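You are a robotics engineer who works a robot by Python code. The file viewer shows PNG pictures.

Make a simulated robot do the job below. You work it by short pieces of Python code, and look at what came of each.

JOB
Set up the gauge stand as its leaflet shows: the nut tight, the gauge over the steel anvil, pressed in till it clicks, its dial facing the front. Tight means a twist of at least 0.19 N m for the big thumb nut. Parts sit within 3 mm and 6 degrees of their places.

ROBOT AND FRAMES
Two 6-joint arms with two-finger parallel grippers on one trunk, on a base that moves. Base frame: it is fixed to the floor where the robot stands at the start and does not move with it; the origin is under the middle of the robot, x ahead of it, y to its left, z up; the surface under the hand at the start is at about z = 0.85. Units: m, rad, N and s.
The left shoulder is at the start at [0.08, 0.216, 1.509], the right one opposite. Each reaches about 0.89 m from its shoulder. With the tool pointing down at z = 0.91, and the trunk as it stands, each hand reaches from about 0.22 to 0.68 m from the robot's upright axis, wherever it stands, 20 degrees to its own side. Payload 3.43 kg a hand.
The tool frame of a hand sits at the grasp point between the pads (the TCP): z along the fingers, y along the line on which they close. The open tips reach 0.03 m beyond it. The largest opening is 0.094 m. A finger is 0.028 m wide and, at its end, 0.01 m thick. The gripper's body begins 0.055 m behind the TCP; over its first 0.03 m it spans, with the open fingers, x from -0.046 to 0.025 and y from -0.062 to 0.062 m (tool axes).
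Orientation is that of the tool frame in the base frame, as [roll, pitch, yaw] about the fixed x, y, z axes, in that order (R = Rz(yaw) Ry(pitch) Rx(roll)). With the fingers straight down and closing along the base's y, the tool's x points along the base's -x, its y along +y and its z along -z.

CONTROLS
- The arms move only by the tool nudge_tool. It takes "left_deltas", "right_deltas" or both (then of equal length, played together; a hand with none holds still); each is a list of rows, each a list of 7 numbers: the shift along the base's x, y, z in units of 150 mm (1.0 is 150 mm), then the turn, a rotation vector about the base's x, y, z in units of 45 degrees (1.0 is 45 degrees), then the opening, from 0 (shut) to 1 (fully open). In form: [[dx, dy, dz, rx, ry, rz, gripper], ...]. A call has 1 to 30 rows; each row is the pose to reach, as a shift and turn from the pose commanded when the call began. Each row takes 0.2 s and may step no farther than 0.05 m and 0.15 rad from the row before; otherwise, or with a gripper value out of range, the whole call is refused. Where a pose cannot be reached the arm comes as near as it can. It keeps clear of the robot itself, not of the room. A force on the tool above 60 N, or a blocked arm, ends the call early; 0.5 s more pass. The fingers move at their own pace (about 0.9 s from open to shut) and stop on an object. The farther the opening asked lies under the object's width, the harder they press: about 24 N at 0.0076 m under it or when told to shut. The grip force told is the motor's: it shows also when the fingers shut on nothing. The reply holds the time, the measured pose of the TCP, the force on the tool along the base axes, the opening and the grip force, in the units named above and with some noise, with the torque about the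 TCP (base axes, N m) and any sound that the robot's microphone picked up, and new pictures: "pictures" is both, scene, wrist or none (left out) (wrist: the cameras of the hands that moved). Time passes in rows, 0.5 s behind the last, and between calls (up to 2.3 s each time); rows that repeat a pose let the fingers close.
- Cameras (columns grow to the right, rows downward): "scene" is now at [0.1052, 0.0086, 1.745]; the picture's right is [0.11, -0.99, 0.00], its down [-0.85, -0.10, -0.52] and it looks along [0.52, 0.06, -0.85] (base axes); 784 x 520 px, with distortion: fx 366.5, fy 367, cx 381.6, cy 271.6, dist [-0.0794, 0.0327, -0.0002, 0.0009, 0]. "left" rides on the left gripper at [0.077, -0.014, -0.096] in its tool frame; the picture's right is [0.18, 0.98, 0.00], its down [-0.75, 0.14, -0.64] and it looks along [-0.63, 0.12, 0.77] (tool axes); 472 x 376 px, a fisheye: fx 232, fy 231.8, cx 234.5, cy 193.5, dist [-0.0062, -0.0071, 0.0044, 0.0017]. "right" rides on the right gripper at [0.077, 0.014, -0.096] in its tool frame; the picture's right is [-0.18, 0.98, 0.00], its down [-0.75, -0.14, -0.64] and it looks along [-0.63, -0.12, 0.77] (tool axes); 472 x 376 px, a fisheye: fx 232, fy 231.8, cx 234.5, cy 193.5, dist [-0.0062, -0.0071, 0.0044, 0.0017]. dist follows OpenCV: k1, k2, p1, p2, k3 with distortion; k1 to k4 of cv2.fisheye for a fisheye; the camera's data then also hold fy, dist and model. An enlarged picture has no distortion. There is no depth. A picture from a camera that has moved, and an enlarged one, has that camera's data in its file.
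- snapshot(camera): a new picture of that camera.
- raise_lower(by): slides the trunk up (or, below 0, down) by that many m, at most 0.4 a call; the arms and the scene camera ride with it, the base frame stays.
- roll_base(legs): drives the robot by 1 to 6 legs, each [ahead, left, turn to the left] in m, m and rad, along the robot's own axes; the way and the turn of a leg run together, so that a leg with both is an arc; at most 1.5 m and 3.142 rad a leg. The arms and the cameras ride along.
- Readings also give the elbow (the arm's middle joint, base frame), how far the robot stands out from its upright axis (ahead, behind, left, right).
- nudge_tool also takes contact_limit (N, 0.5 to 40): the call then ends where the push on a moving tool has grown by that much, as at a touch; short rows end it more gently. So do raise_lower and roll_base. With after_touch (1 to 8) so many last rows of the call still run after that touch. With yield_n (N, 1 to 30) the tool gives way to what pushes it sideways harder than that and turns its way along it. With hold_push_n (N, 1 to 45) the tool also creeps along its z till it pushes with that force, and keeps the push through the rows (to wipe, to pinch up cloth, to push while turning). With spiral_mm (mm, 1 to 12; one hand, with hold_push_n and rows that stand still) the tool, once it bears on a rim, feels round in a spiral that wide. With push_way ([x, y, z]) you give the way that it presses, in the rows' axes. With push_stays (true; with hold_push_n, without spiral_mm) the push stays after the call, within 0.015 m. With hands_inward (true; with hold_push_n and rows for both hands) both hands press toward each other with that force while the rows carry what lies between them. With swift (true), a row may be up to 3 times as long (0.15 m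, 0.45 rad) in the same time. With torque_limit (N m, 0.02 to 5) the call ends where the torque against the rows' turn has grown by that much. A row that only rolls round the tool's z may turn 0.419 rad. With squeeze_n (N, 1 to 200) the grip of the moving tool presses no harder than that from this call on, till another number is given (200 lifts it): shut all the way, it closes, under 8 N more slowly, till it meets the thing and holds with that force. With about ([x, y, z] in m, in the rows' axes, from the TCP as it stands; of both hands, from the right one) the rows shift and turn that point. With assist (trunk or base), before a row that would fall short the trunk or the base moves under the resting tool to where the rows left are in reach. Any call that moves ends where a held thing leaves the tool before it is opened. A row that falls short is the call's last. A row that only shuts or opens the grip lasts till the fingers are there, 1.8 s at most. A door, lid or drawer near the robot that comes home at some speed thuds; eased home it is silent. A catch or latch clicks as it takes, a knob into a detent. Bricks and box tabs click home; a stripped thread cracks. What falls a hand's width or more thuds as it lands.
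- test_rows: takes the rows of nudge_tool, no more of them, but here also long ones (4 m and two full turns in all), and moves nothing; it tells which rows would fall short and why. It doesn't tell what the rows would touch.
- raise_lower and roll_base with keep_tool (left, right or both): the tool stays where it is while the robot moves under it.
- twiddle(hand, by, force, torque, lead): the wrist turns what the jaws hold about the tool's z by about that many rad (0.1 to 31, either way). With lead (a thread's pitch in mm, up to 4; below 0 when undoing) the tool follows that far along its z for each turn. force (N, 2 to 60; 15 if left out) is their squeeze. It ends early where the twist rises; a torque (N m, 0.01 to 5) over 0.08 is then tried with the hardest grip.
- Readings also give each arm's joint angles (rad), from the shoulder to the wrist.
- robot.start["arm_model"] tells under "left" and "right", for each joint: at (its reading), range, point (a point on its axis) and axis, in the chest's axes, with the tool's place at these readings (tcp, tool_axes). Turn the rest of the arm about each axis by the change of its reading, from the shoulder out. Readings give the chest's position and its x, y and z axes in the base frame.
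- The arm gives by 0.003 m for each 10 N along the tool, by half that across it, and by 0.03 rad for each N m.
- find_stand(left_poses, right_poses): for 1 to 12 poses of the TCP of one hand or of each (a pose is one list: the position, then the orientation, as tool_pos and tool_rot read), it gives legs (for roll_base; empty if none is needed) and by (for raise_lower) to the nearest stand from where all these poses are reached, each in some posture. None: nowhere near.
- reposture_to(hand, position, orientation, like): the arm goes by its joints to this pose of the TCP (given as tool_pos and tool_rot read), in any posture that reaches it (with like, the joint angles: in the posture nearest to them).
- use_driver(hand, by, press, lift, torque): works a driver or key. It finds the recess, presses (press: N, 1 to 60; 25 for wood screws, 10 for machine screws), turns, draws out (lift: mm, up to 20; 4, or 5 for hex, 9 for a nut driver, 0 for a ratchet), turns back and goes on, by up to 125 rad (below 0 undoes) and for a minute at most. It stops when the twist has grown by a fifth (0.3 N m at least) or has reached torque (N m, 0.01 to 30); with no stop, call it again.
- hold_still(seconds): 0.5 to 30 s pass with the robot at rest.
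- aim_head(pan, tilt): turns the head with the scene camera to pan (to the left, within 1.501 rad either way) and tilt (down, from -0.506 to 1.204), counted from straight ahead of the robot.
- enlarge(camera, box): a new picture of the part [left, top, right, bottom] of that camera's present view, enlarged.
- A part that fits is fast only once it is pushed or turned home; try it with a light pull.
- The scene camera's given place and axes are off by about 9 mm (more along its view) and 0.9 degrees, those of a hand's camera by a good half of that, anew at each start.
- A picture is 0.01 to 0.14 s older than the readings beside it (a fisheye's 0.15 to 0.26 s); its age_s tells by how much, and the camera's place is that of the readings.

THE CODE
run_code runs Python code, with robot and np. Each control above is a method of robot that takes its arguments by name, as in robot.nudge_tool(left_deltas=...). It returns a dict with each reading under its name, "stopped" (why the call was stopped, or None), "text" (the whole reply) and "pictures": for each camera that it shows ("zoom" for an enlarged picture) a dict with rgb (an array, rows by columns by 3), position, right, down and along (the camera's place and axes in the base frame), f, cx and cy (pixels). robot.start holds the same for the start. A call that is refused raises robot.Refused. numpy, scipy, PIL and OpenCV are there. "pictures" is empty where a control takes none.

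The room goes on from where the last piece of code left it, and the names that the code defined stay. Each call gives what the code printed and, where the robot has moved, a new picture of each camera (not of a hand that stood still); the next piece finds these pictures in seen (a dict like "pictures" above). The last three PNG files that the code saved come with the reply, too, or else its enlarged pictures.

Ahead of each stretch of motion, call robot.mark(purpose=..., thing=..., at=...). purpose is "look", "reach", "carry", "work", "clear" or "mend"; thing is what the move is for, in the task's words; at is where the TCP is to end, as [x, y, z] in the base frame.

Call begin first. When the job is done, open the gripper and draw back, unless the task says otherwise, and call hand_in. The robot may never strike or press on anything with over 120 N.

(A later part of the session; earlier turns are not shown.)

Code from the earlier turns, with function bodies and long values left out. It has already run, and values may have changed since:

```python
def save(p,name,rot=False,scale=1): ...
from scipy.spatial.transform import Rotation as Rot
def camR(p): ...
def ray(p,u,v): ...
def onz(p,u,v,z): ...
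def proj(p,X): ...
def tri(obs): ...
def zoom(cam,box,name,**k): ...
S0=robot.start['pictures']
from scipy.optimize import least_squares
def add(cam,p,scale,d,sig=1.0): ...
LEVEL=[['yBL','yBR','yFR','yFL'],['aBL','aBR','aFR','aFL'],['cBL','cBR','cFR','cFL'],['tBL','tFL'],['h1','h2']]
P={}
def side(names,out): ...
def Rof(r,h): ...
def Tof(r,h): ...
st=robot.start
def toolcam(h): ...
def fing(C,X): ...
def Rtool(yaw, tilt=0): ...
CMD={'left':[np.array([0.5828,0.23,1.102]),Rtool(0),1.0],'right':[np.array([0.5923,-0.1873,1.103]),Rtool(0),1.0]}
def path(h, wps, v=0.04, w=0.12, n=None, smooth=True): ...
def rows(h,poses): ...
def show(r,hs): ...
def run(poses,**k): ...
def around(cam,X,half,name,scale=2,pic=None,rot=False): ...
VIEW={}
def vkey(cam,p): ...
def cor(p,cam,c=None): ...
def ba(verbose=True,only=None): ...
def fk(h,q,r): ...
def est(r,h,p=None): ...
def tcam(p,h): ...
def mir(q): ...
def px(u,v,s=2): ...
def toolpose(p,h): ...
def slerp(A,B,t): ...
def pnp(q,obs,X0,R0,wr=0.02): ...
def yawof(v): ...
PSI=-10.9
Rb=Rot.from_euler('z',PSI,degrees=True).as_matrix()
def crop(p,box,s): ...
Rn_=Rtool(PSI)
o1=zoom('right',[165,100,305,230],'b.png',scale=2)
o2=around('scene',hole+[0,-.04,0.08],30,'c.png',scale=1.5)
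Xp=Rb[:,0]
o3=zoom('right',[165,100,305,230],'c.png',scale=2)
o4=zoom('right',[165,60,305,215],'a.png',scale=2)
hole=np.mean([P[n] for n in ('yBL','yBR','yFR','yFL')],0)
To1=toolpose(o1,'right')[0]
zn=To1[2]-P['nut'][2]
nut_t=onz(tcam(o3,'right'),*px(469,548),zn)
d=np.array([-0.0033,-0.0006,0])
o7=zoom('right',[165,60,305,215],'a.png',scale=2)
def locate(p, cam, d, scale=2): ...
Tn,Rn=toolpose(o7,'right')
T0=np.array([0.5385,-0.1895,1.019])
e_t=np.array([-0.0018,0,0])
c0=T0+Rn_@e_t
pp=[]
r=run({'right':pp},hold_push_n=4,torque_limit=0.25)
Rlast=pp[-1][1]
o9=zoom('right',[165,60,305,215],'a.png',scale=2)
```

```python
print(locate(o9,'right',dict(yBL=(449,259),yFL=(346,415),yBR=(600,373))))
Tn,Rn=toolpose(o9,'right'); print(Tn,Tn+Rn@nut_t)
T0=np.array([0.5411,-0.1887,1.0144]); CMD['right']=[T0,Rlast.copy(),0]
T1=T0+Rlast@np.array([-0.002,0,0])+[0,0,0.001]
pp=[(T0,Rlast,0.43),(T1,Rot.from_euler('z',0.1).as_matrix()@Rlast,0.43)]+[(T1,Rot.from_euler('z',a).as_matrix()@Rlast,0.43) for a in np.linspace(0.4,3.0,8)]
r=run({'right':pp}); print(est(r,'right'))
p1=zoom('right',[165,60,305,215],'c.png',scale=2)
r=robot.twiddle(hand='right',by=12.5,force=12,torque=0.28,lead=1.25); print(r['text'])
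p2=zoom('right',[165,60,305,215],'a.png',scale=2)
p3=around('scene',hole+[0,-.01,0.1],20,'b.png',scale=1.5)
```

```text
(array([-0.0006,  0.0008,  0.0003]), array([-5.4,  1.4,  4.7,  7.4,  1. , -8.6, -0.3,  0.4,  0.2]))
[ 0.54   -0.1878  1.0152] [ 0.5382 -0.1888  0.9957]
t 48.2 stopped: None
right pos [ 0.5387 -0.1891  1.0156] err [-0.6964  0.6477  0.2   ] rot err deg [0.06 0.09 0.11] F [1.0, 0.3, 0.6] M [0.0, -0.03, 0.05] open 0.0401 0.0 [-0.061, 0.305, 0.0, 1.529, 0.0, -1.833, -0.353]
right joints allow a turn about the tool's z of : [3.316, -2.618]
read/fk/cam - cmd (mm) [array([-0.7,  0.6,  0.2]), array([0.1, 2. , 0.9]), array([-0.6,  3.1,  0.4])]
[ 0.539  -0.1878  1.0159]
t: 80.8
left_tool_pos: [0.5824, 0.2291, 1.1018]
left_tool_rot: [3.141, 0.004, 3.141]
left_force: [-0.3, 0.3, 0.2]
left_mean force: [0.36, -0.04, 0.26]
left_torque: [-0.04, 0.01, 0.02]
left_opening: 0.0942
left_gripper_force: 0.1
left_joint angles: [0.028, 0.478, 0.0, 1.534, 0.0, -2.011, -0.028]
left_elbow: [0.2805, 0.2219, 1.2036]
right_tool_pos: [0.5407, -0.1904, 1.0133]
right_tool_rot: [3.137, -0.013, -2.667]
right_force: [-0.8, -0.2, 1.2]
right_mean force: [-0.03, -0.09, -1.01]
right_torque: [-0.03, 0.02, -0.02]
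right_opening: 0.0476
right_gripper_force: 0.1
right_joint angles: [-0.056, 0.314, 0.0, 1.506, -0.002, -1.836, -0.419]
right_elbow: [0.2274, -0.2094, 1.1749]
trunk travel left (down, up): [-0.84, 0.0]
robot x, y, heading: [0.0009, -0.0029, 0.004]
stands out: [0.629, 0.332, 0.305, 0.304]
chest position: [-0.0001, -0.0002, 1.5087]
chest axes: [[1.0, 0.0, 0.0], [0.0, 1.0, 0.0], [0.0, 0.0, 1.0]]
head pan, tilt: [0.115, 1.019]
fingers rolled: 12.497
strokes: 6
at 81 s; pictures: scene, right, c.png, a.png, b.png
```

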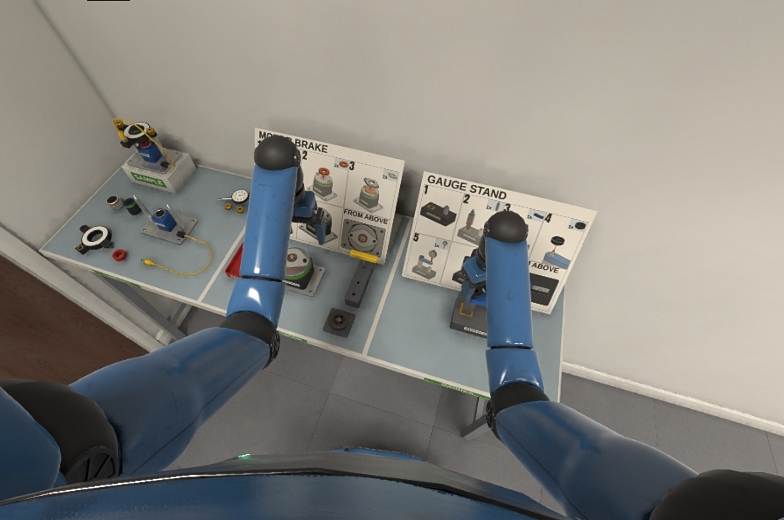

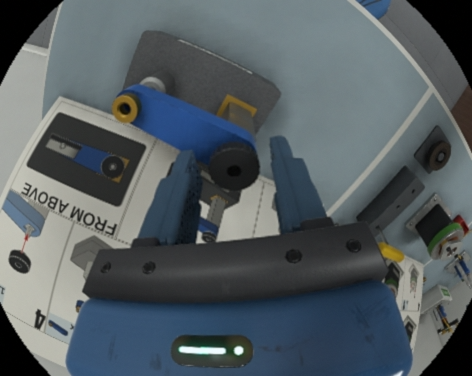

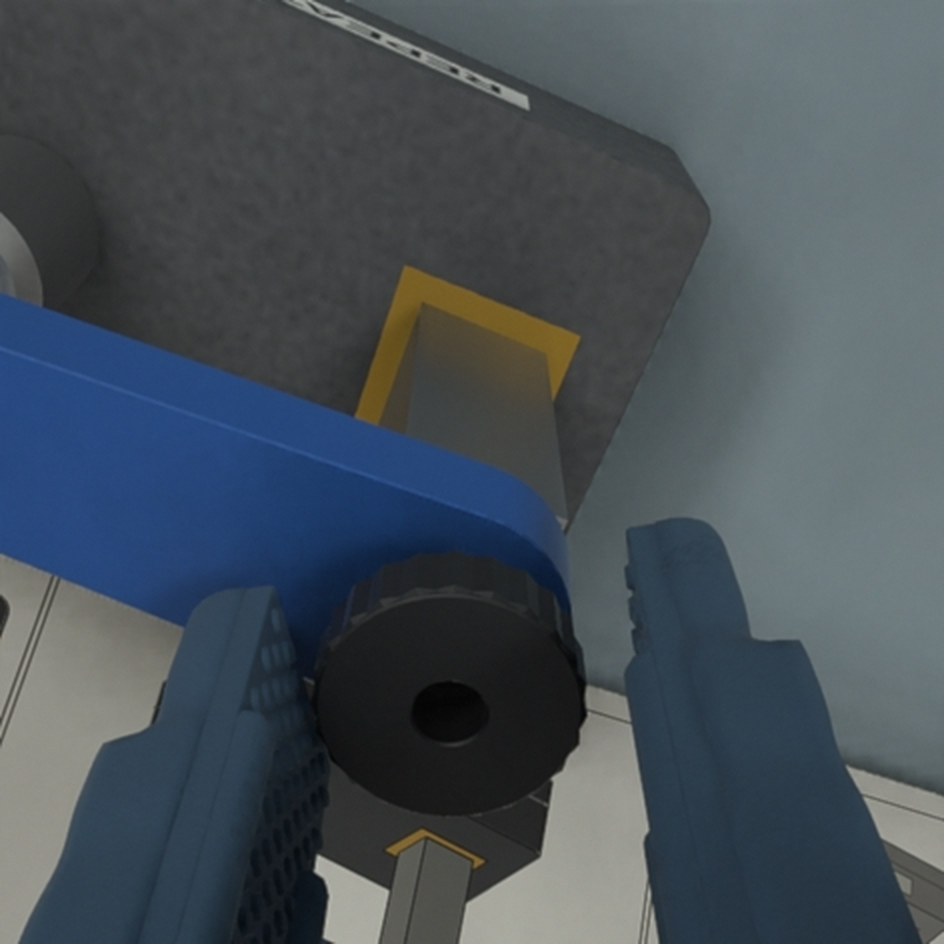

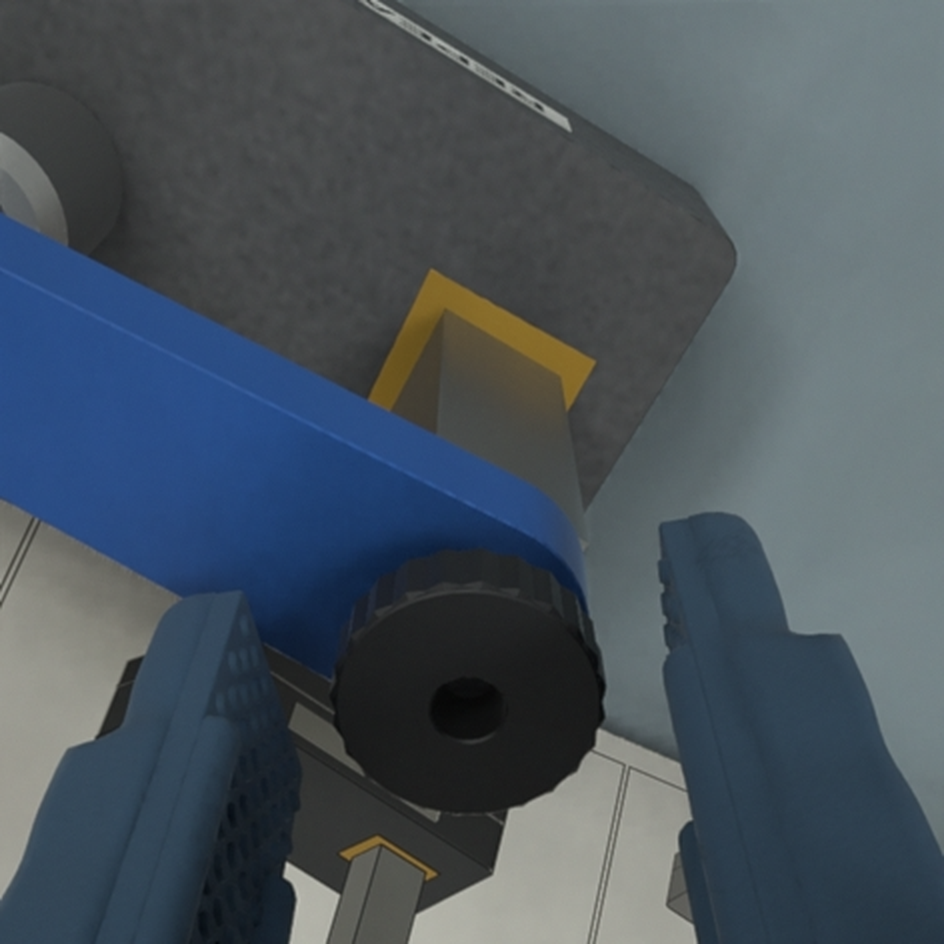

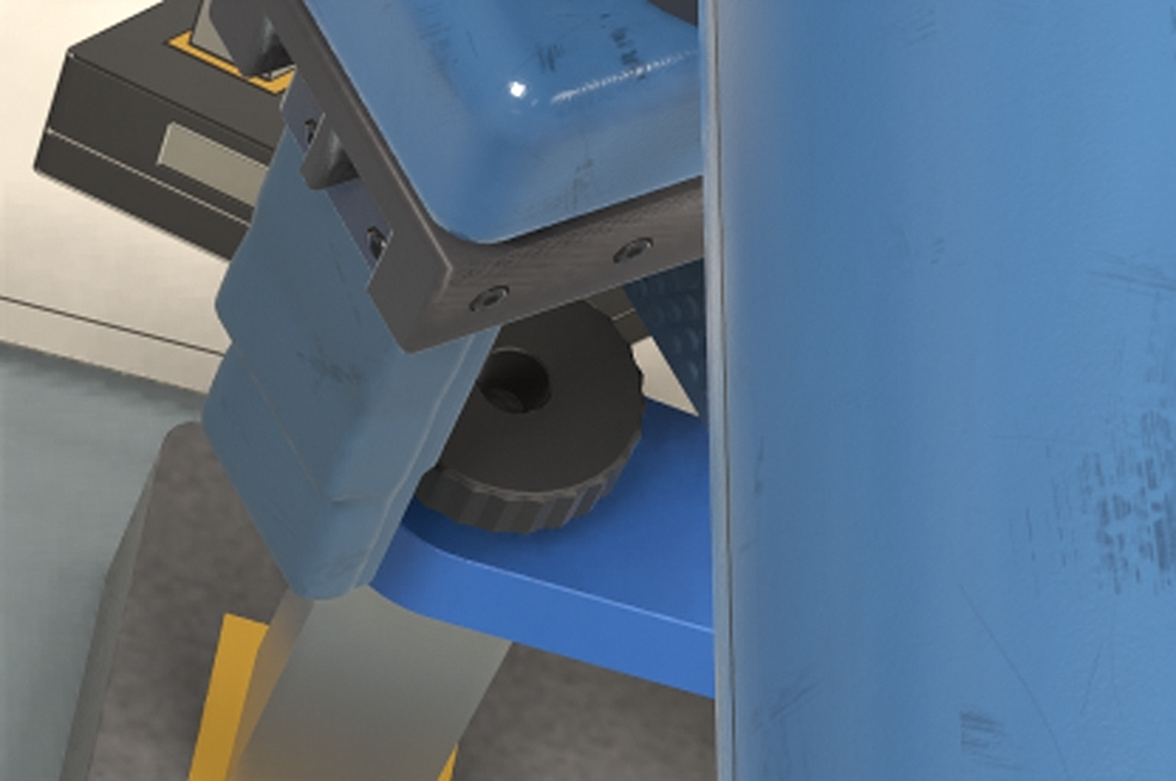

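```python
r=robot.twiddle(hand='right',by=28,force=12,torque=0.28,lead=1.25); print(r['stopped']); print('\n'.join(l for l in r['text'].split('\n') if not l.startswith('left')))
p4=zoom('right',[165,60,305,215],'a.png',scale=2)
p5=around('scene',hole+[0,-.01,0.1],20,'b.png',scale=1.5)
```

```text
the twist at the wrist rose to the torque asked for
t: 132.7
right_tool_pos: [0.5406, -0.1892, 1.009]
right_tool_rot: [3.131, -0.017, -2.503]
right_force: [0.2, -0.3, 1.2]
right_mean force: [-0.27, 0.05, 0.39]
right_torque: [-0.02, 0.0, -0.01]
right_opening: 0.0475
right_gripper_force: 0.1
right_joint angles: [-0.058, 0.318, 0.0, 1.491, -0.002, -1.827, -0.579]
right_elbow: [0.229, -0.2076, 1.1765]
trunk travel left (down, up): [-0.84, 0.0]
robot x, y, heading: [0.0009, -0.0029, 0.004]
stands out: [0.629, 0.332, 0.305, 0.304]
chest position: [0.0005, -0.0002, 1.5087]
chest axes: [[1.0, 0.0, -0.0004], [0.0, 1.0, 0.0], [0.0004, 0.0, 1.0]]
head pan, tilt: [0.115, 1.019]
fingers rolled: 16.528
strokes: 9
stopped: the twist at the wrist rose to the torque asked for
at 133 s; pictures: scene, right, a.png, b.png
```

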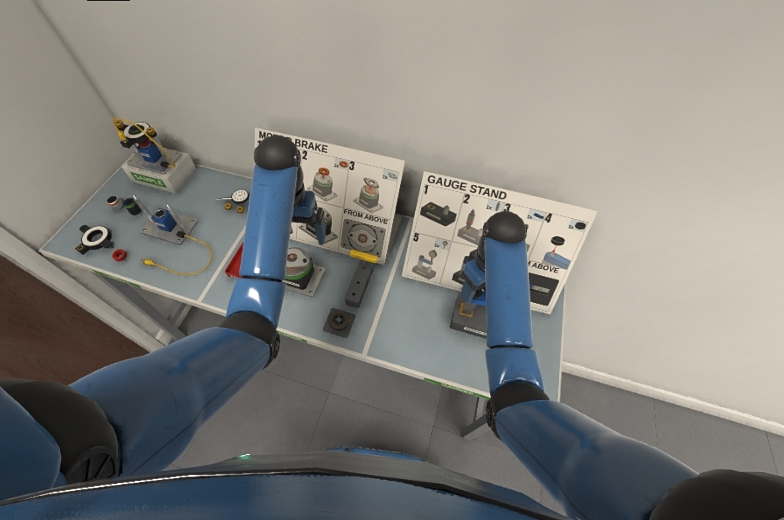

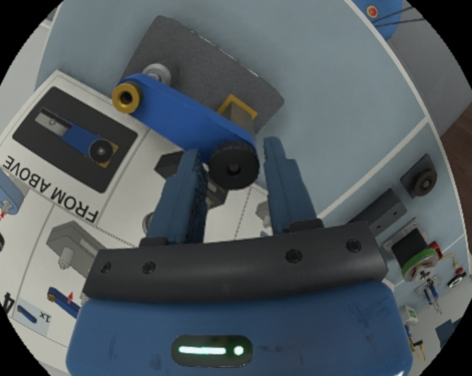

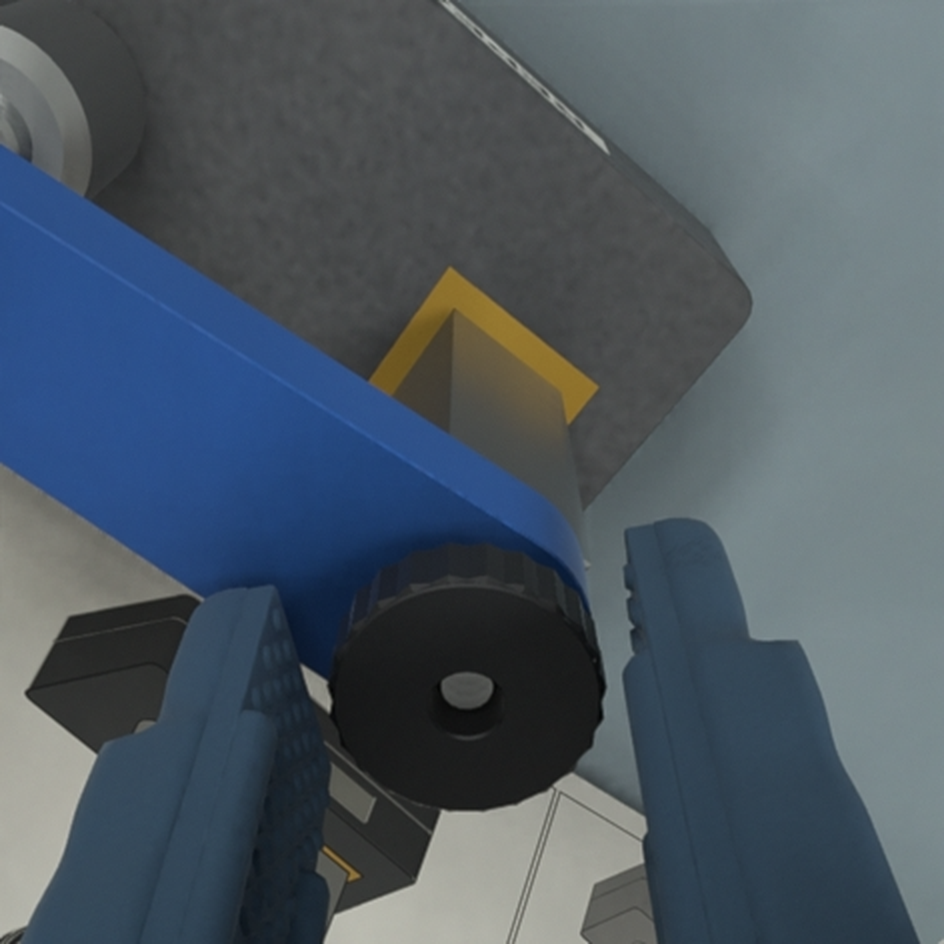

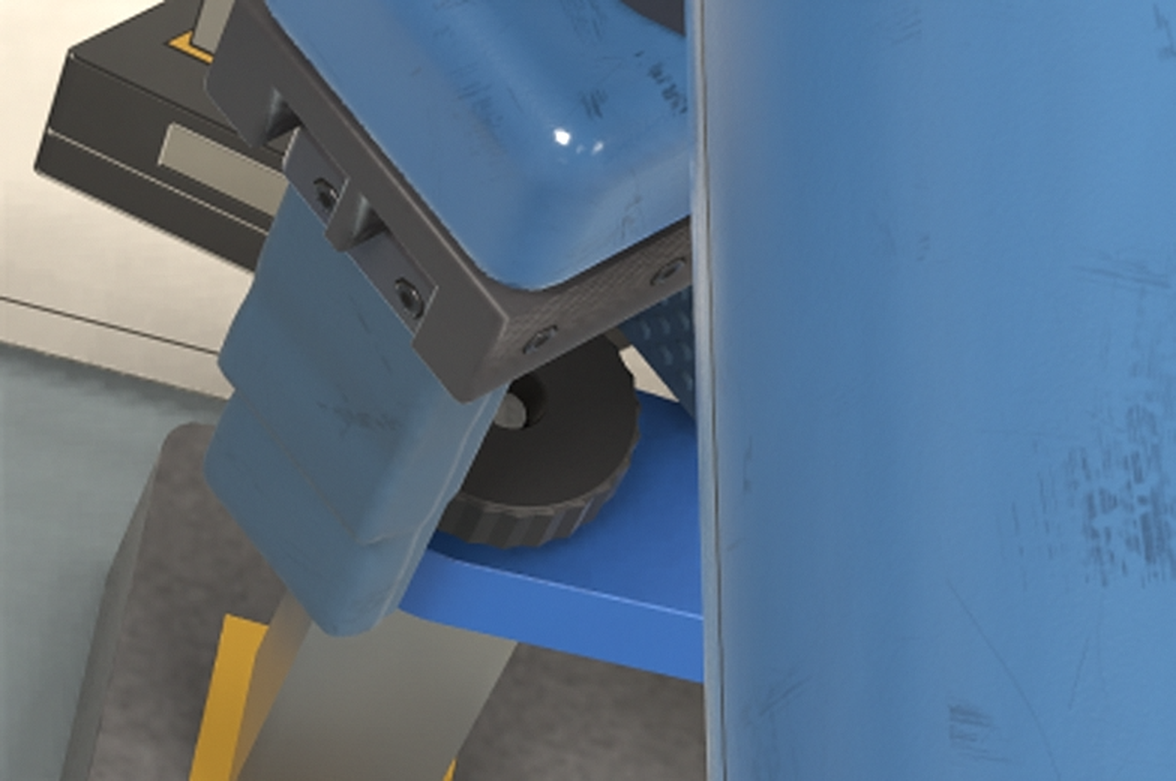

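```python
rT=r
p6=zoom('right',[100,45,190,125],'a.png',scale=2)
g1=zoom('scene',[205,178,265,218],'b.png',scale=1.5)
g2=zoom('scene',[60,270,560,520],'c.png',scale=1.5)
sc=cor(seen['scene'],'scene')
def tb(X): return Rb.T@(np.array(X))   # bench-aligned axes, same origin
for n,(a,b,z) in dict(fl=(39,250,.85),fr=(557,418,.85),bl=(196,167,.85),gauge=(240,196,.872),brass1=(227,206,.86),brass2=(240,209,.86),leaf2BR=(384,264,.853),wallfloor1=(165,350,0),wallfloor2=(185,322,0),leg=(463,437,0)).items(): X=onz(sc,a,b,z); print(n,X,tb(X))
for z in (1.10,1.11): print('leaf2 TL',tb(onz(sc,255,127,z)),'TR',tb(onz(sc,405,160,z)),'leaf1 TL',tb(onz(sc,424,172,z)))
print(tb(hole),tb(P['leaf']))
```

```text
fl [0.5958 1.0897 0.85  ] [0.379  1.1827 0.85  ]
fr [ 0.3    -0.4137  0.85  ] [ 0.3729 -0.3495  0.85  ]
bl [0.9982 0.7432 0.85  ] [0.8397 0.9186 0.85  ]
gauge [0.864  0.5286 0.872 ] [0.7485 0.6824 0.872 ]
brass1 [0.8277 0.5638 0.86  ] [0.7061 0.7101 0.86  ]
brass2 [0.8205 0.5178 0.86  ] [0.7078 0.6636 0.86  ]
leaf2BR [0.6768 0.0411 0.853 ] [0.6568 0.1683 0.853 ]
wallfloor1 [0.5804 1.1077 0.    ] [0.3605 1.1974 0.    ]
wallfloor2 [0.7395 1.0646 0.    ] [0.5248 1.1852 0.    ]
leg [ 0.3613 -0.3724  0.    ] [ 0.4252 -0.2973  0.    ]
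leaf2 TL [0.8211 0.6001 1.1   ] TR [0.8224 0.1705 1.1   ] leaf1 TL [0.7955 0.1137 1.1   ]
leaf2 TL [0.8099 0.5911 1.11  ] TR [0.8111 0.1682 1.11  ] leaf1 TL [0.7847 0.1122 1.11  ]
[ 0.5656 -0.0836  0.8898] [0.6317 0.1087 0.8554]
at 133 s; pictures: a.png, b.png, c.png
```

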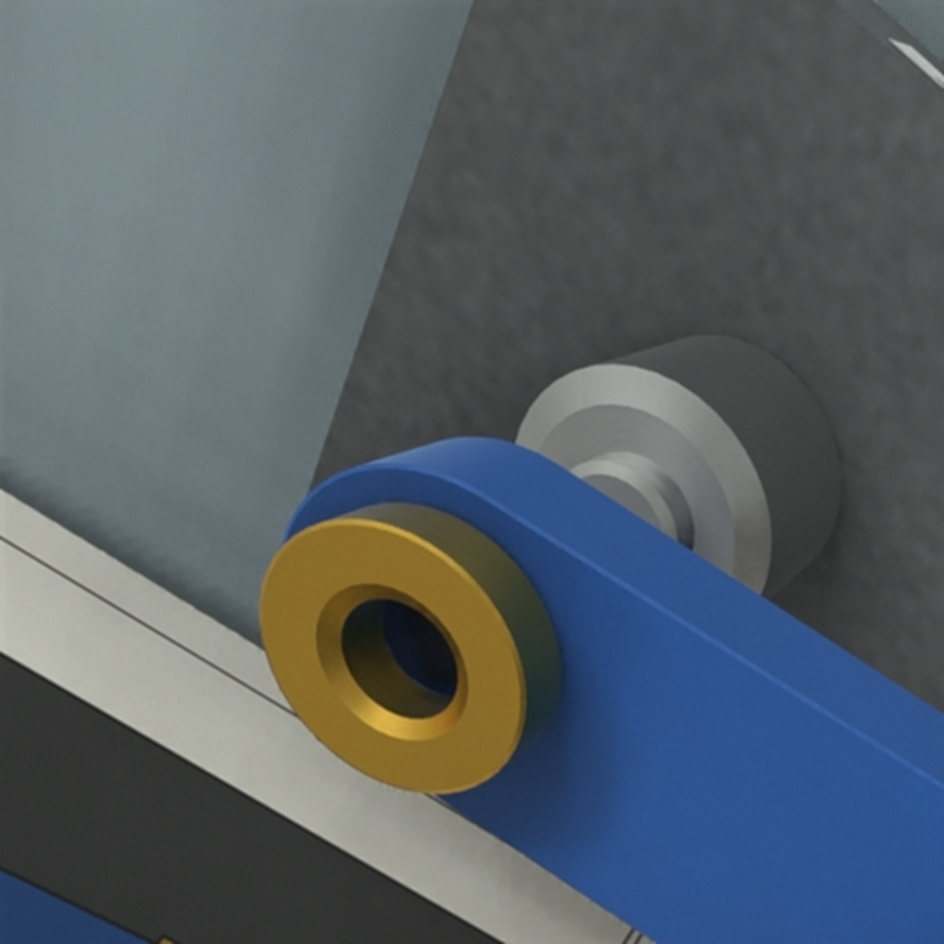

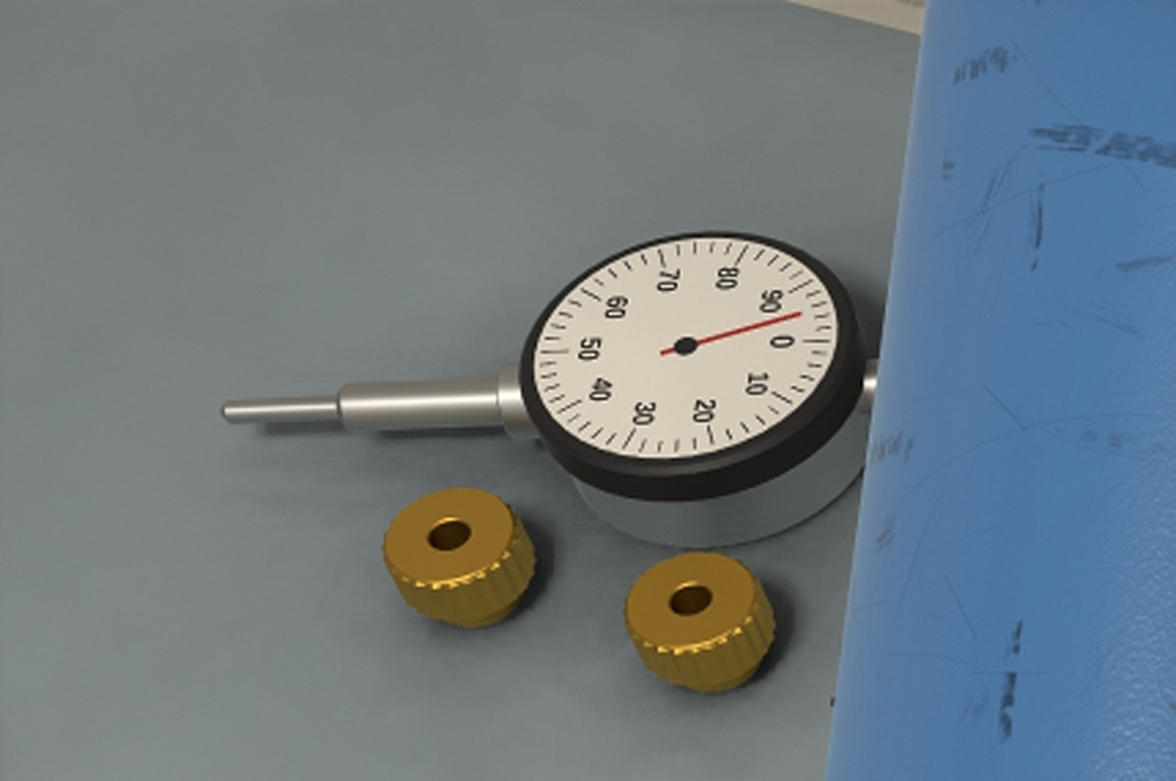

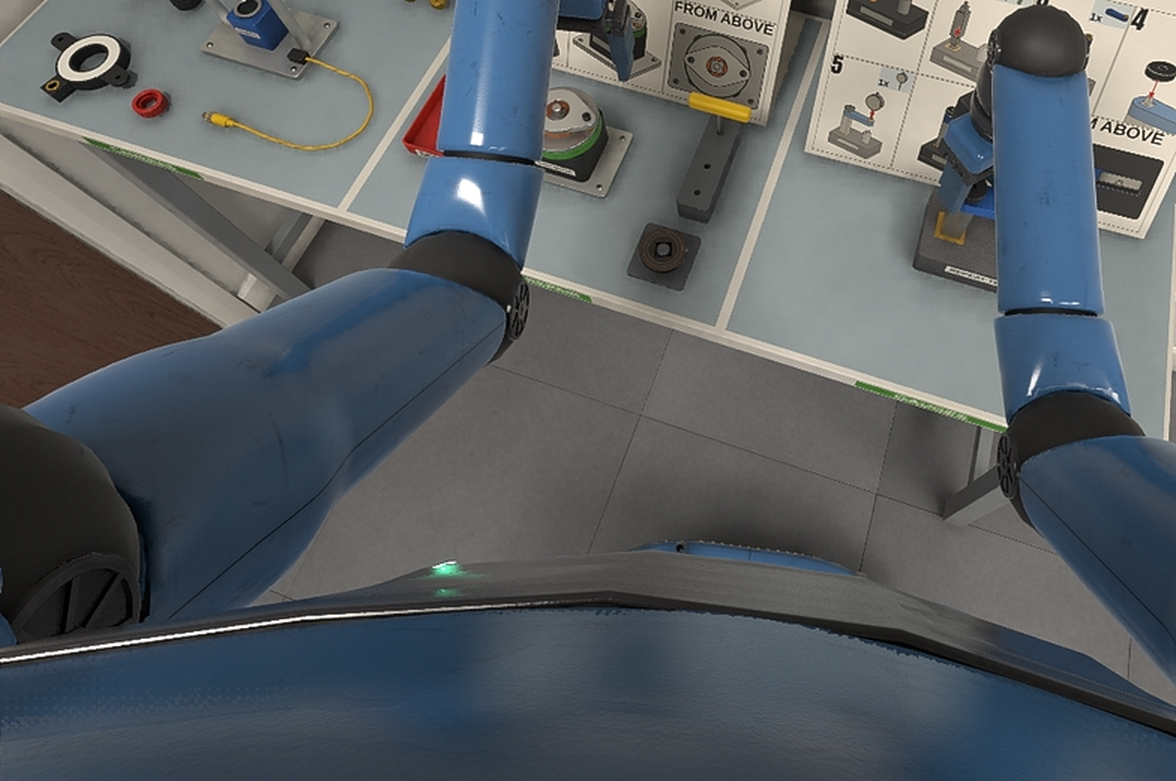

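```python
CMD['right']=[Tof(rT,'right'),Rof(rT,'right'),0.5]
T0,R0,_=CMD['right']
Tr=np.array([0.535,-0.30,1.085])
pp=path('right',[(T0+[0,0,0.045],R0,0.6),(Tr,Rtool(10),0.8)],v=0.03); pp+=[pp[-1]]
tr=robot.test_rows(right_deltas=rows('right',pp))['text']; print(tr)
if 'every row is in reach' in tr:
    robot.mark(purpose='clear',thing='thumb nut',at=Tr.tolist())
    r=run({'right':pp}); est(r,'right')
    p7=around('scene',hole+[0,-.03,0.08],28,'a.png',scale=1.5)
    p8=around('right',hole+[0,-.04,0.08],80,'b.png',scale=2)
```

```text
right hand would fall short: row 6, 7, 8, 9 (row 6: joint 5 at its end (1 is at the shoulder); short by 0.009 m and 0.035 rad; no clear posture reaches the last pose from here; it does with the base 0.0 m ahead and 0.1 to the left; it does with the tool turned by [-0.262, -0.052, 0.0] rad about the base axes; with assist the robot looks for a place from which the rows are in reach)
at 133 s; pictures: scene
```

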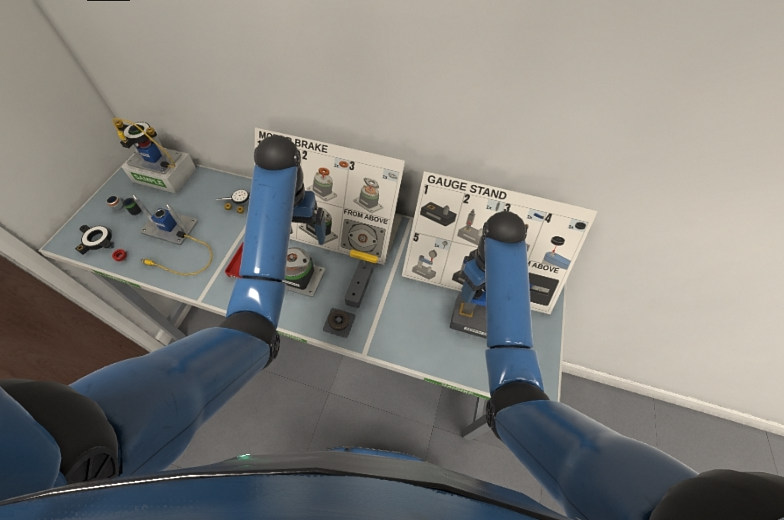

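```python
Tr=np.array([0.51,-0.32,1.085])
pp=path('right',[(T0+[0,0,0.045],R0,0.6),(Tr,Rtool(10,16),0.8)],v=0.03); pp+=[pp[-1]]
tr=robot.test_rows(right_deltas=rows('right',pp))['text']; print(tr)
if 'every row is in reach' in tr:
    robot.mark(purpose='clear',thing='thumb nut',at=Tr.tolist())
    r=run({'right':pp}); est(r,'right')
    p7=around('scene',hole+[0,-.03,0.08],28,'a.png',scale=1.5)
    p8=around('right',hole+[0,-.04,0.08],80,'b.png',scale=2)
```

```text
every row is in reach
t 135.0 stopped: None
right pos [ 0.511  -0.3214  1.0873] err [ 1.  -1.4  2.3] rot err deg [-0.04  0.06  0.05] F [0.6, -0.5, -1.2] M [-0.01, 0.0, 0.02] open 0.0757 0.1 [0.297, 0.169, 0.0, 1.927, 0.129, -1.843, -0.421]
right joints allow a turn about the tool's z of : [3.316, -2.443]
read/fk/cam - cmd (mm) [array([ 1. , -1.4,  2.3]), array([-0.8, -0.6,  3. ]), array([-1. ,  1.4,  1.1])]
at 135 s; pictures: scene, right, a.png, b.png
```

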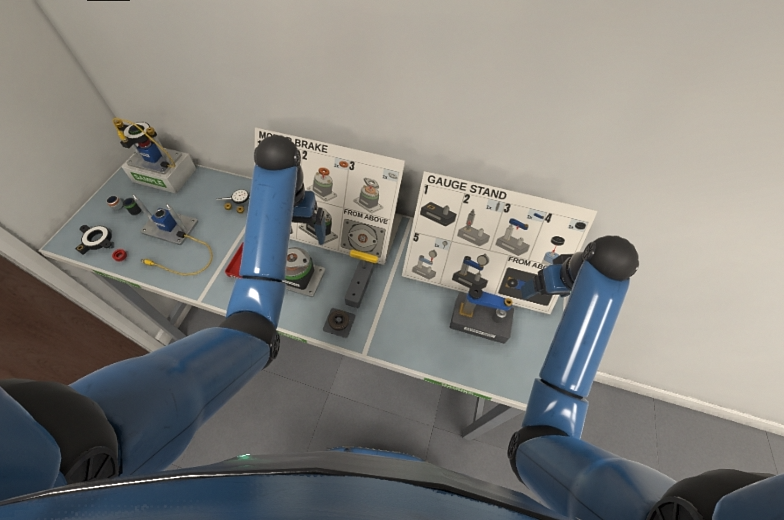

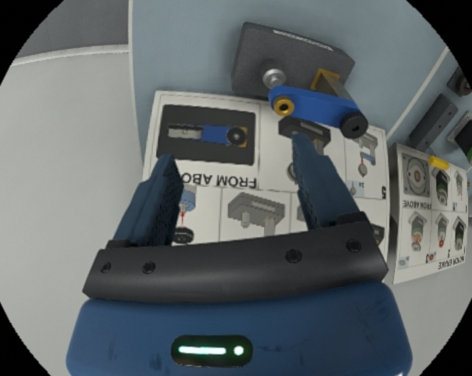

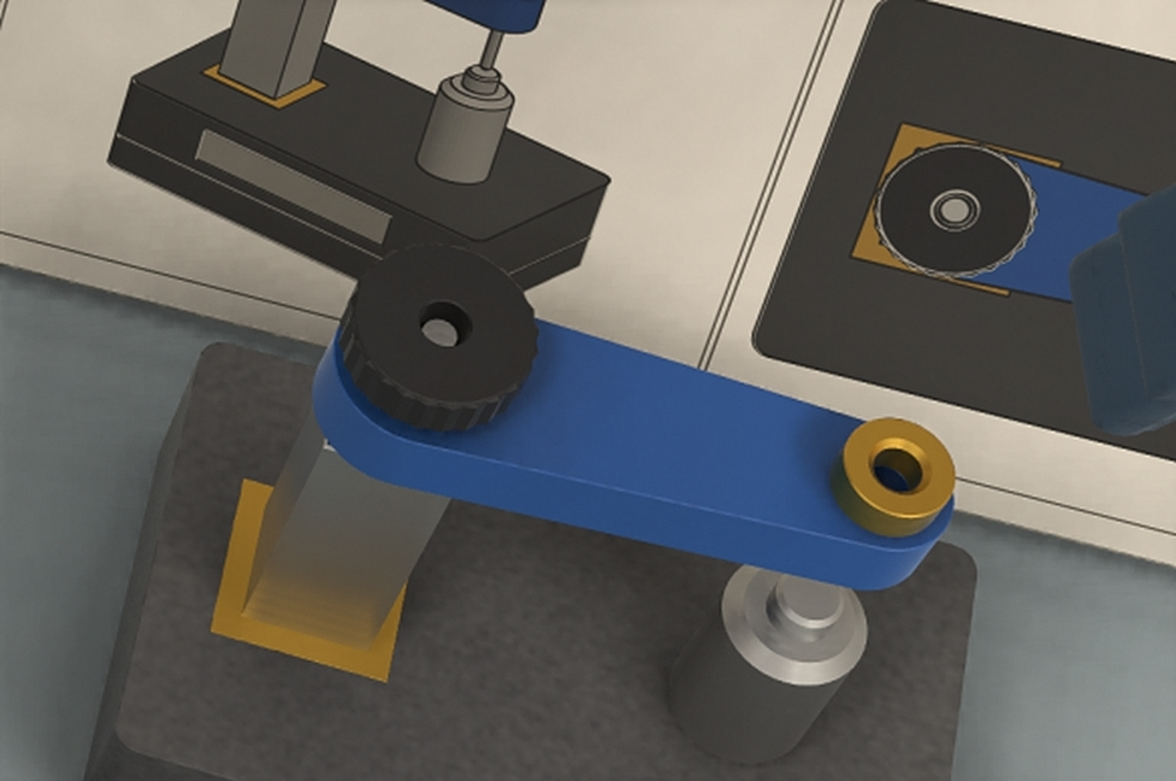

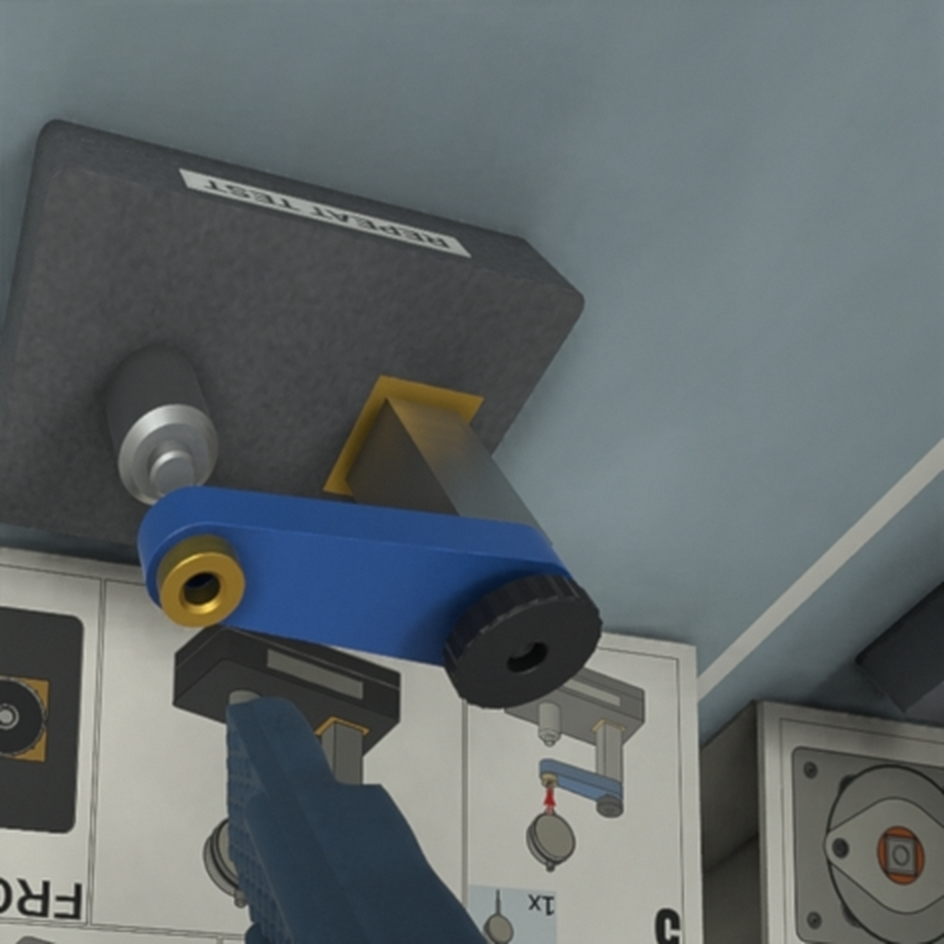

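```python
add('scene',p7,1.5,dict(bush2=(899,467),nut2=(445,323),anv=(809,594),yBL=(243,479),yFL=(212,632),yFR=(387,682)))
add('right',p8,2,dict(bush2=(202,589),nut2=(527,657),yFL=(484,398),yFR=(380,375),yBR=(323,490),leaf=(696,646)))
add('right',p6,2,dict(bush2=(392,660))); add('right',p4,2,dict(nut2=(467,705),yFR=(450,266),yFL=(599,387)))
ba(only=['bush2','nut2','anv','stud','nut','tapeL','bush','aBL','kBL'])
hole=np.mean([P[n] for n in ('yBL','yBR','yFR','yFL')],0); print(hole)
q=cor(g1,'scene')
for zt in (0.872,0.876):
    c=onz(q,*px(686,345,1.5),zt); print('dial',c,tb(c),'dia',np.linalg.norm(onz(q,*px(521,352,1.5),zt-.002)-onz(q,*px(858,338,1.5),zt-.002)))
tipg=onz(q,*px(221,411,1.5),0.861); s1=onz(q,*px(340,408,1.5),0.861); s2=onz(q,*px(500,402,1.5),0.861); print(tipg,s1,s2,yawof(tipg-s2))
for a in ((449,534),(690,599)): print(onz(q,*px(*a,1.5),0.866))
```

```text
scene [ 0.005   0.0051  0.0003  0.0028  0.0202 -0.0099] [0.0021 0.0024 0.0017 0.0025 0.0022 0.0022]
left [-0.0021  0.0031 -0.0019 -0.004   0.0011 -0.0012] [0.0005 0.0007 0.0007 0.0032 0.0023 0.0022]
right [ 0.0001  0.0014 -0.0033  0.0116  0.0024 -0.0093] [0.0004 0.0005 0.0005 0.0018 0.0016 0.0018]
left [0.505  0.2157 1.1989] [ 0.0003  0.0001  0.0001 -0.0003  0.0003  0.    ]
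right [ 0.3598 -0.1734  0.979 ] [ 0.0017  0.0019  0.0001 -0.0006  0.0006  0.0001]
right [ 0.3971 -0.1431  0.9837] [-0.0002 -0.0012  0.0004  0.0003  0.0001 -0.0001]
right [ 0.3979 -0.1457  0.9501] [-0.0005 -0.0002 -0.0015  0.0003 -0.0004 -0.0003]
right [ 0.4076 -0.322   1.1573] [-0.0002  0.0008 -0.0002  0.0006  0.0012 -0.0008]
right [ 0.462  -0.0302  1.008 ] [ 0.0004  0.0004 -0.0008 -0.0003  0.0004  0.0002]
right [ 0.4681 -0.1602  1.1234] [ 0.001  -0.0011  0.0002  0.0007  0.0003 -0.0006]
right [ 0.4727 -0.2215  1.1065] [-0.0005 -0.0006 -0.0004 -0.0002 -0.0009  0.0003]
right [ 0.5156 -0.1711  1.1986] [-0.0012 -0.0006 -0.0001  0.0004 -0.001   0.0008]
right [ 0.5607 -0.1429  1.1222] [ 0.0009 -0.0005 -0.0006  0.0009  0.0003  0.    ]
right [ 0.5648 -0.145   1.0861] [-0.0012  0.0001 -0.     -0.0004 -0.0004 -0.0002]
scene [0.1047 0.0086 1.7451] [ 0.      0.0001  0.     -0.0003  0.0001 -0.0001]
scene [0.1049 0.0085 1.745 ] [ 0.     -0.0001 -0.0001  0.0001 -0.      0.0003]
scene [0.1052 0.0086 1.745 ] [ 0.0001 -0.      0.0001 -0.0003 -0.0002 -0.0008]
scene [0.1052 0.0087 1.745 ] [-0.0001  0.     -0.0001  0.0002  0.0002  0.0007]
scene [0.1052 0.0088 1.745 ] [-0.0002  0.0002  0.0002  0.0002  0.0002 -0.0004]
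scene [0.1053 0.0086 1.745 ] [ 0.0001 -0.0001 -0.0001 -0.     -0.      0.0001]
scene [0.1057 0.0084 1.745 ] [ 0.     -0.     -0.      0.0001  0.0002 -0.0001]
aBL [ 0.5295 -0.02    0.8658] [0.0005 0.0004 0.0007]
anv [ 0.5243 -0.267   0.9345] [0.0005 0.0005 0.0007]
bush [ 0.6026 -0.0177  0.8736] [0.0006 0.0004 0.0008]
bush2 [ 0.5258 -0.2678  0.9817] [0.0006 0.0005 0.0009]
kBL [ 0.5534 -0.1798  0.9583] [0.0005 0.0004 0.001 ]
nut [ 0.4342 -0.203   0.8648] [0.0005 0.0005 0.0008]
nut2 [ 0.5395 -0.1889  0.9902] [0.0005 0.0004 0.0008]
stud [ 0.5402 -0.1886  0.9872] [0.0005 0.0004 0.0008]
tapeL [0.4037 0.0673 0.8499] [0.0006 0.0006 0.0008]
rms 0.5340947767359432 []
[ 0.5394 -0.1886  0.8898]
dial [0.8675 0.5301 0.872 ] [0.7516 0.6846 0.872 ] dia 0.056195432297880675
dial [0.864  0.5277 0.876 ] [0.7486 0.6816 0.876 ] dia 0.05593768996144112
[0.852  0.6096 0.861 ] [0.8553 0.59   0.861 ] [0.8603 0.5638 0.861 ] 100.17685239730429
[0.8262 0.5592 0.866 ]
[0.8176 0.5151 0.866 ]
at 135 s; pictures: none, as the robot has not moved
```

```python
def chest(x,y,hd,dz=0): return {'chest position':[x,y,1.5087+dz],'chest axes':Rot.from_euler('z',hd,degrees=True).as_matrix().T.tolist()}
def ik(h,T,R,ch,q0=None):
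    m=st['arm_model'][h]; idx=[0,1,3,4,5,6]; lo=np.array([m['range'][i][0] for i in idx]); hi=np.array([m['range'][i][1] for i in idx])
    q0=np.clip(np.array(m['at'] if q0 is None else q0)[idx],lo+1e-3,hi-1e-3)
    def full(x): q=np.zeros(7); q[idx]=x; return q
    def res(x): t,r_=fk(h,full(x),ch); return np.r_[t-T,0.2*Rot.from_matrix(r_@R.T).as_rotvec()]
    s=least_squares(res,q0,bounds=(lo,hi)); return full(s.x),np.linalg.norm(s.fun)
G=np.array([0.866,0.529,0.89])
for xb,yb,hd in ((0.10,0.52,-20),(0.07,0.52,-20),(0.08,0.48,-20),(0.1,0.45,-20),(0.07,0.52,-30)):
    b=Rb@[xb,yb,0]; ch=chest(b[0],b[1],hd+PSI); print(xb,yb,hd,ik('left',G,Rtool(-79.8),ch),ik('left',G+[0,0,.21],Rtool(-79.8),ch))
B=P['bush2']; Tins=B+[0,0,0.035]-0.03*Xp
for xb,yb,hd in ((-0.07,-0.075,-20),(-0.03,0.0,-20),(0,0.05,-20),(0.0,0.05,-30),(-0.03,0.03,-30)):
    b=Rb@[xb,yb,0]; ch=chest(b[0],b[1],hd+PSI); q0=[0,0,0,1.4,-1.5,-1,0]; print(xb,yb,hd,ik('left',Tins,Rtool(PSI,90),ch,q0),ik('left',Tins+[0,0,.08],Rtool(PSI,90),ch,q0))
print(robot.find_stand(left_poses=[list(G)+list(Rot.from_matrix(Rtool(-79.8)).as_euler('xyz'))])['text'])
```

```text
0.1 0.52 -20 (array([ 0.3248,  0.4862,  0.    ,  0.8463, -0.    , -1.3328, -1.1784]), np.float64(4.420795849970748e-11)) (array([ 0.3248,  0.4745,  0.    ,  1.5343, -0.0001, -2.0071, -1.1784]), np.float64(0.0005184753164047378))
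0.07 0.52 -20 (array([ 0.3262,  0.6478,  0.    ,  0.5599, -0.    , -1.208 , -1.1797]), np.float64(7.461994362831796e-12)) (array([ 0.3261,  0.5584,  0.    ,  1.3934, -0.0001, -1.9521, -1.1797]), np.float64(3.065591537397485e-14))
0.08 0.48 -20 (array([ 0.4024,  0.5879,  0.    ,  0.67  , -0.    , -1.2581, -1.2559]), np.float64(1.1928002276697921e-12)) (array([ 0.4023,  0.5318,  0.    ,  1.4391, -0.0001, -1.9711, -1.2559]), np.float64(6.758820791683722e-12))
0.1 0.45 -20 (array([ 0.4638,  0.5004,  0.    ,  0.8226, -0.0001, -1.3231, -1.3173]), np.float64(5.520651433139403e-09)) (array([ 0.4638,  0.4838,  0.    ,  1.5198, -0.0001, -2.0038, -1.3174]), np.float64(1.8725151513451106e-08))
0.07 0.52 -30 (array([ 0.556 ,  0.4947,  0.    ,  0.8321, -0.0001, -1.327 , -1.2349]), np.float64(2.7159185936517298e-14)) (array([ 0.5559,  0.4804,  0.    ,  1.5255, -0.0002, -2.0061, -1.235 ]), np.float64(3.3759136057916224e-06))
-0.07 -0.075 -20 (array([-0.4568,  0.1102,  0.    ,  1.1367, -1.8671, -0.8547,  2.0064]), np.float64(1.3593733146683973e-11)) (array([-0.4568,  0.0369,  0.    ,  1.4881, -1.6144, -0.8069,  1.6342]), np.float64(6.58868166474847e-13))
-0.03 0.0 -20 (array([-0.66  ,  0.2245,  0.    ,  0.9838, -1.7902, -1.0494,  1.9922]), np.float64(1.8019019179272178e-10)) (array([-0.6599,  0.1371,  0.    ,  1.3662, -1.613 , -1.0105,  1.6505]), np.float64(1.478857283684199e-11))
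0 0.05 -20 (array([-0.7813,  0.3368,  0.    ,  0.8169, -1.7592, -1.1703,  2.0263]), np.float64(2.908997725313427e-12)) (array([-0.7812,  0.2267,  0.    ,  1.2474, -1.616 , -1.1325,  1.6776]), np.float64(2.6050465733184824e-09))
0.0 0.05 -30 (array([-0.6408,  0.1966,  0.    ,  1.0226, -1.7177, -1.1905,  1.9508]), np.float64(7.425537166286507e-12)) (array([-0.6407,  0.1134,  0.    ,  1.396 , -1.5969, -1.1652,  1.6375]), np.float64(1.7170731246066902e-12))
-0.03 0.03 -30 (array([-0.5491,  0.1802,  0.    ,  1.045 , -1.7528, -1.1046,  1.9598]), np.float64(1.0539407687321824e-12)) (array([-0.5491,  0.0992,  0.    ,  1.4136, -1.602 , -1.0737,  1.6367]), np.float64(4.569610285129486e-13))
legs: [[0.3, 0.3, 0.0]]
by: -0.2
at 135 s; pictures: scene
```

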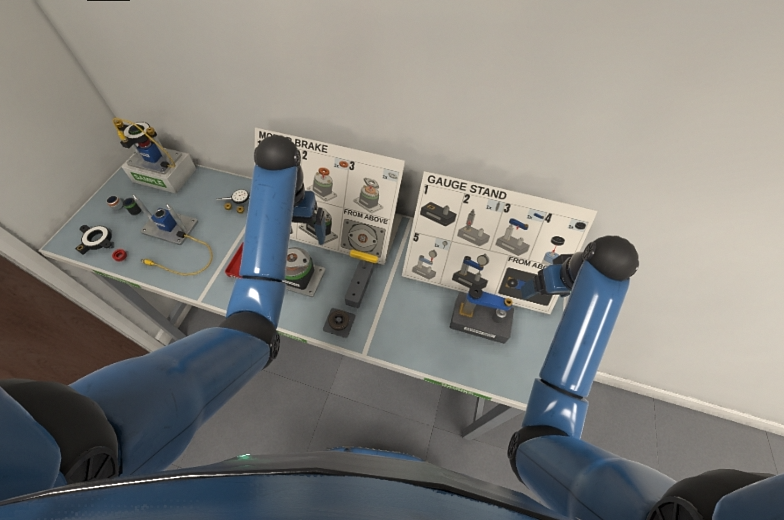

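```python
L0=cor(S0['left'],'left'); sc0=cor(S0['scene'],'scene'); Rr=cor(seen['right'] if 'right' in seen else robot.snapshot(camera='right')['pictures']['right'],'right')
X,e=tri([(L0,59,297),(sc0,405,160)]); print('leaf2 TR',tb(X),e)
X,e=tri([(Rr,394,283),(sc0,405,160)]); print('leaf2 TR',tb(X),e)
X,e=tri([(L0,28,276),(sc0,424,172)]); print('leaf1 TL',tb(X),e)
X,e=tri([(L0,123,124),(sc0,364,256)]); print('T handle',tb(X),e)
X,e=tri([(L0,243,114),(sc0,310,267)]); print('motor top',tb(X),e)
X,e=tri([(L0,408,293),(sc0,140,131)]); print('sample top',tb(X),e)
```

```text
leaf2 TR [0.8067 0.1676 1.1137] [0.0003, 0.0003]
leaf2 TR [0.8033 0.168  1.1139] [0.0022, 0.0022]
leaf1 TL [0.7869 0.1132 1.1086] [0.0011, 0.0011]
T handle [0.6066 0.211  0.943 ] [0.0009, 0.0009]
motor top [0.5724 0.364  0.8648] [0.0021, 0.0021]
sample top [0.8074 1.0434 0.9958] [0.001, 0.001]
at 135 s; pictures: none, as the robot has not moved
```

```python
robot.mark(purpose='reach',thing='dial gauge',at=[0.866,0.529,0.89])
r=robot.roll_base(legs=[[0.0405,0.511,-0.539]]); print(r['text']); rD=r
for h in ('left','right'):
    CMD[h]=[Tof(r,h),Rof(r,h),CMD[h][2]]; CMD[h][0]=est(r,h); print(tb(CMD[h][0]))
q1=around('scene',[0.855,0.545,0.865],26,'a.png',scale=1.5)
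q2=around('left',[0.855,0.545,0.865],45,'b.png',scale=2)
```

```text
t: 138.3
left_tool_pos: [0.7871, 0.3615, 1.1019]
left_tool_rot: [3.14, 0.001, 2.599]
left_force: [-0.5, -0.6, -0.3]
left_torque: [0.0, 0.02, -0.01]
left_opening: 0.0942
left_gripper_force: 0.0
left_joint angles: [0.028, 0.478, 0.0, 1.534, 0.0, -2.011, -0.028]
left_elbow: [0.5236, 0.5106, 1.2061]
right_tool_pos: [0.4425, -0.0739, 1.0866]
right_tool_rot: [3.141, 0.277, 2.775]
right_force: [-0.8, 0.5, 0.2]
right_torque: [0.06, -0.01, 0.02]
right_opening: 0.0757
right_gripper_force: 0.0
right_joint angles: [0.295, 0.171, 0.0, 1.925, 0.127, -1.843, -0.421]
right_elbow: [0.1917, 0.167, 1.1576]
trunk travel left (down, up): [-0.84, 0.0]
robot x, y, heading: [0.1754, 0.4611, -0.54]
stands out: [0.629, 0.344, 0.372, 0.379]
chest position: [0.1696, 0.463, 1.5082]
chest axes: [[0.8569, -0.5154, -0.0002], [0.5154, 0.8569, 0.0014], [-0.0006, -0.0013, 1.0]]
head pan, tilt: [0.115, 1.019]
read/fk/cam - cmd (mm) [array([0., 0., 0.]), array([ 0.1, -1.2, -0.8]), array([ 1. , -2.1,  0.6])]
[0.7051 0.5028 1.1018]
read/fk/cam - cmd (mm) [array([0., 0., 0.]), array([-0.9,  0.3,  0.6]), array([-0.6,  0.2,  1.5])]
[0.448  0.0112 1.0873]
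at 138 s; pictures: scene, right, left, a.png, b.png
```

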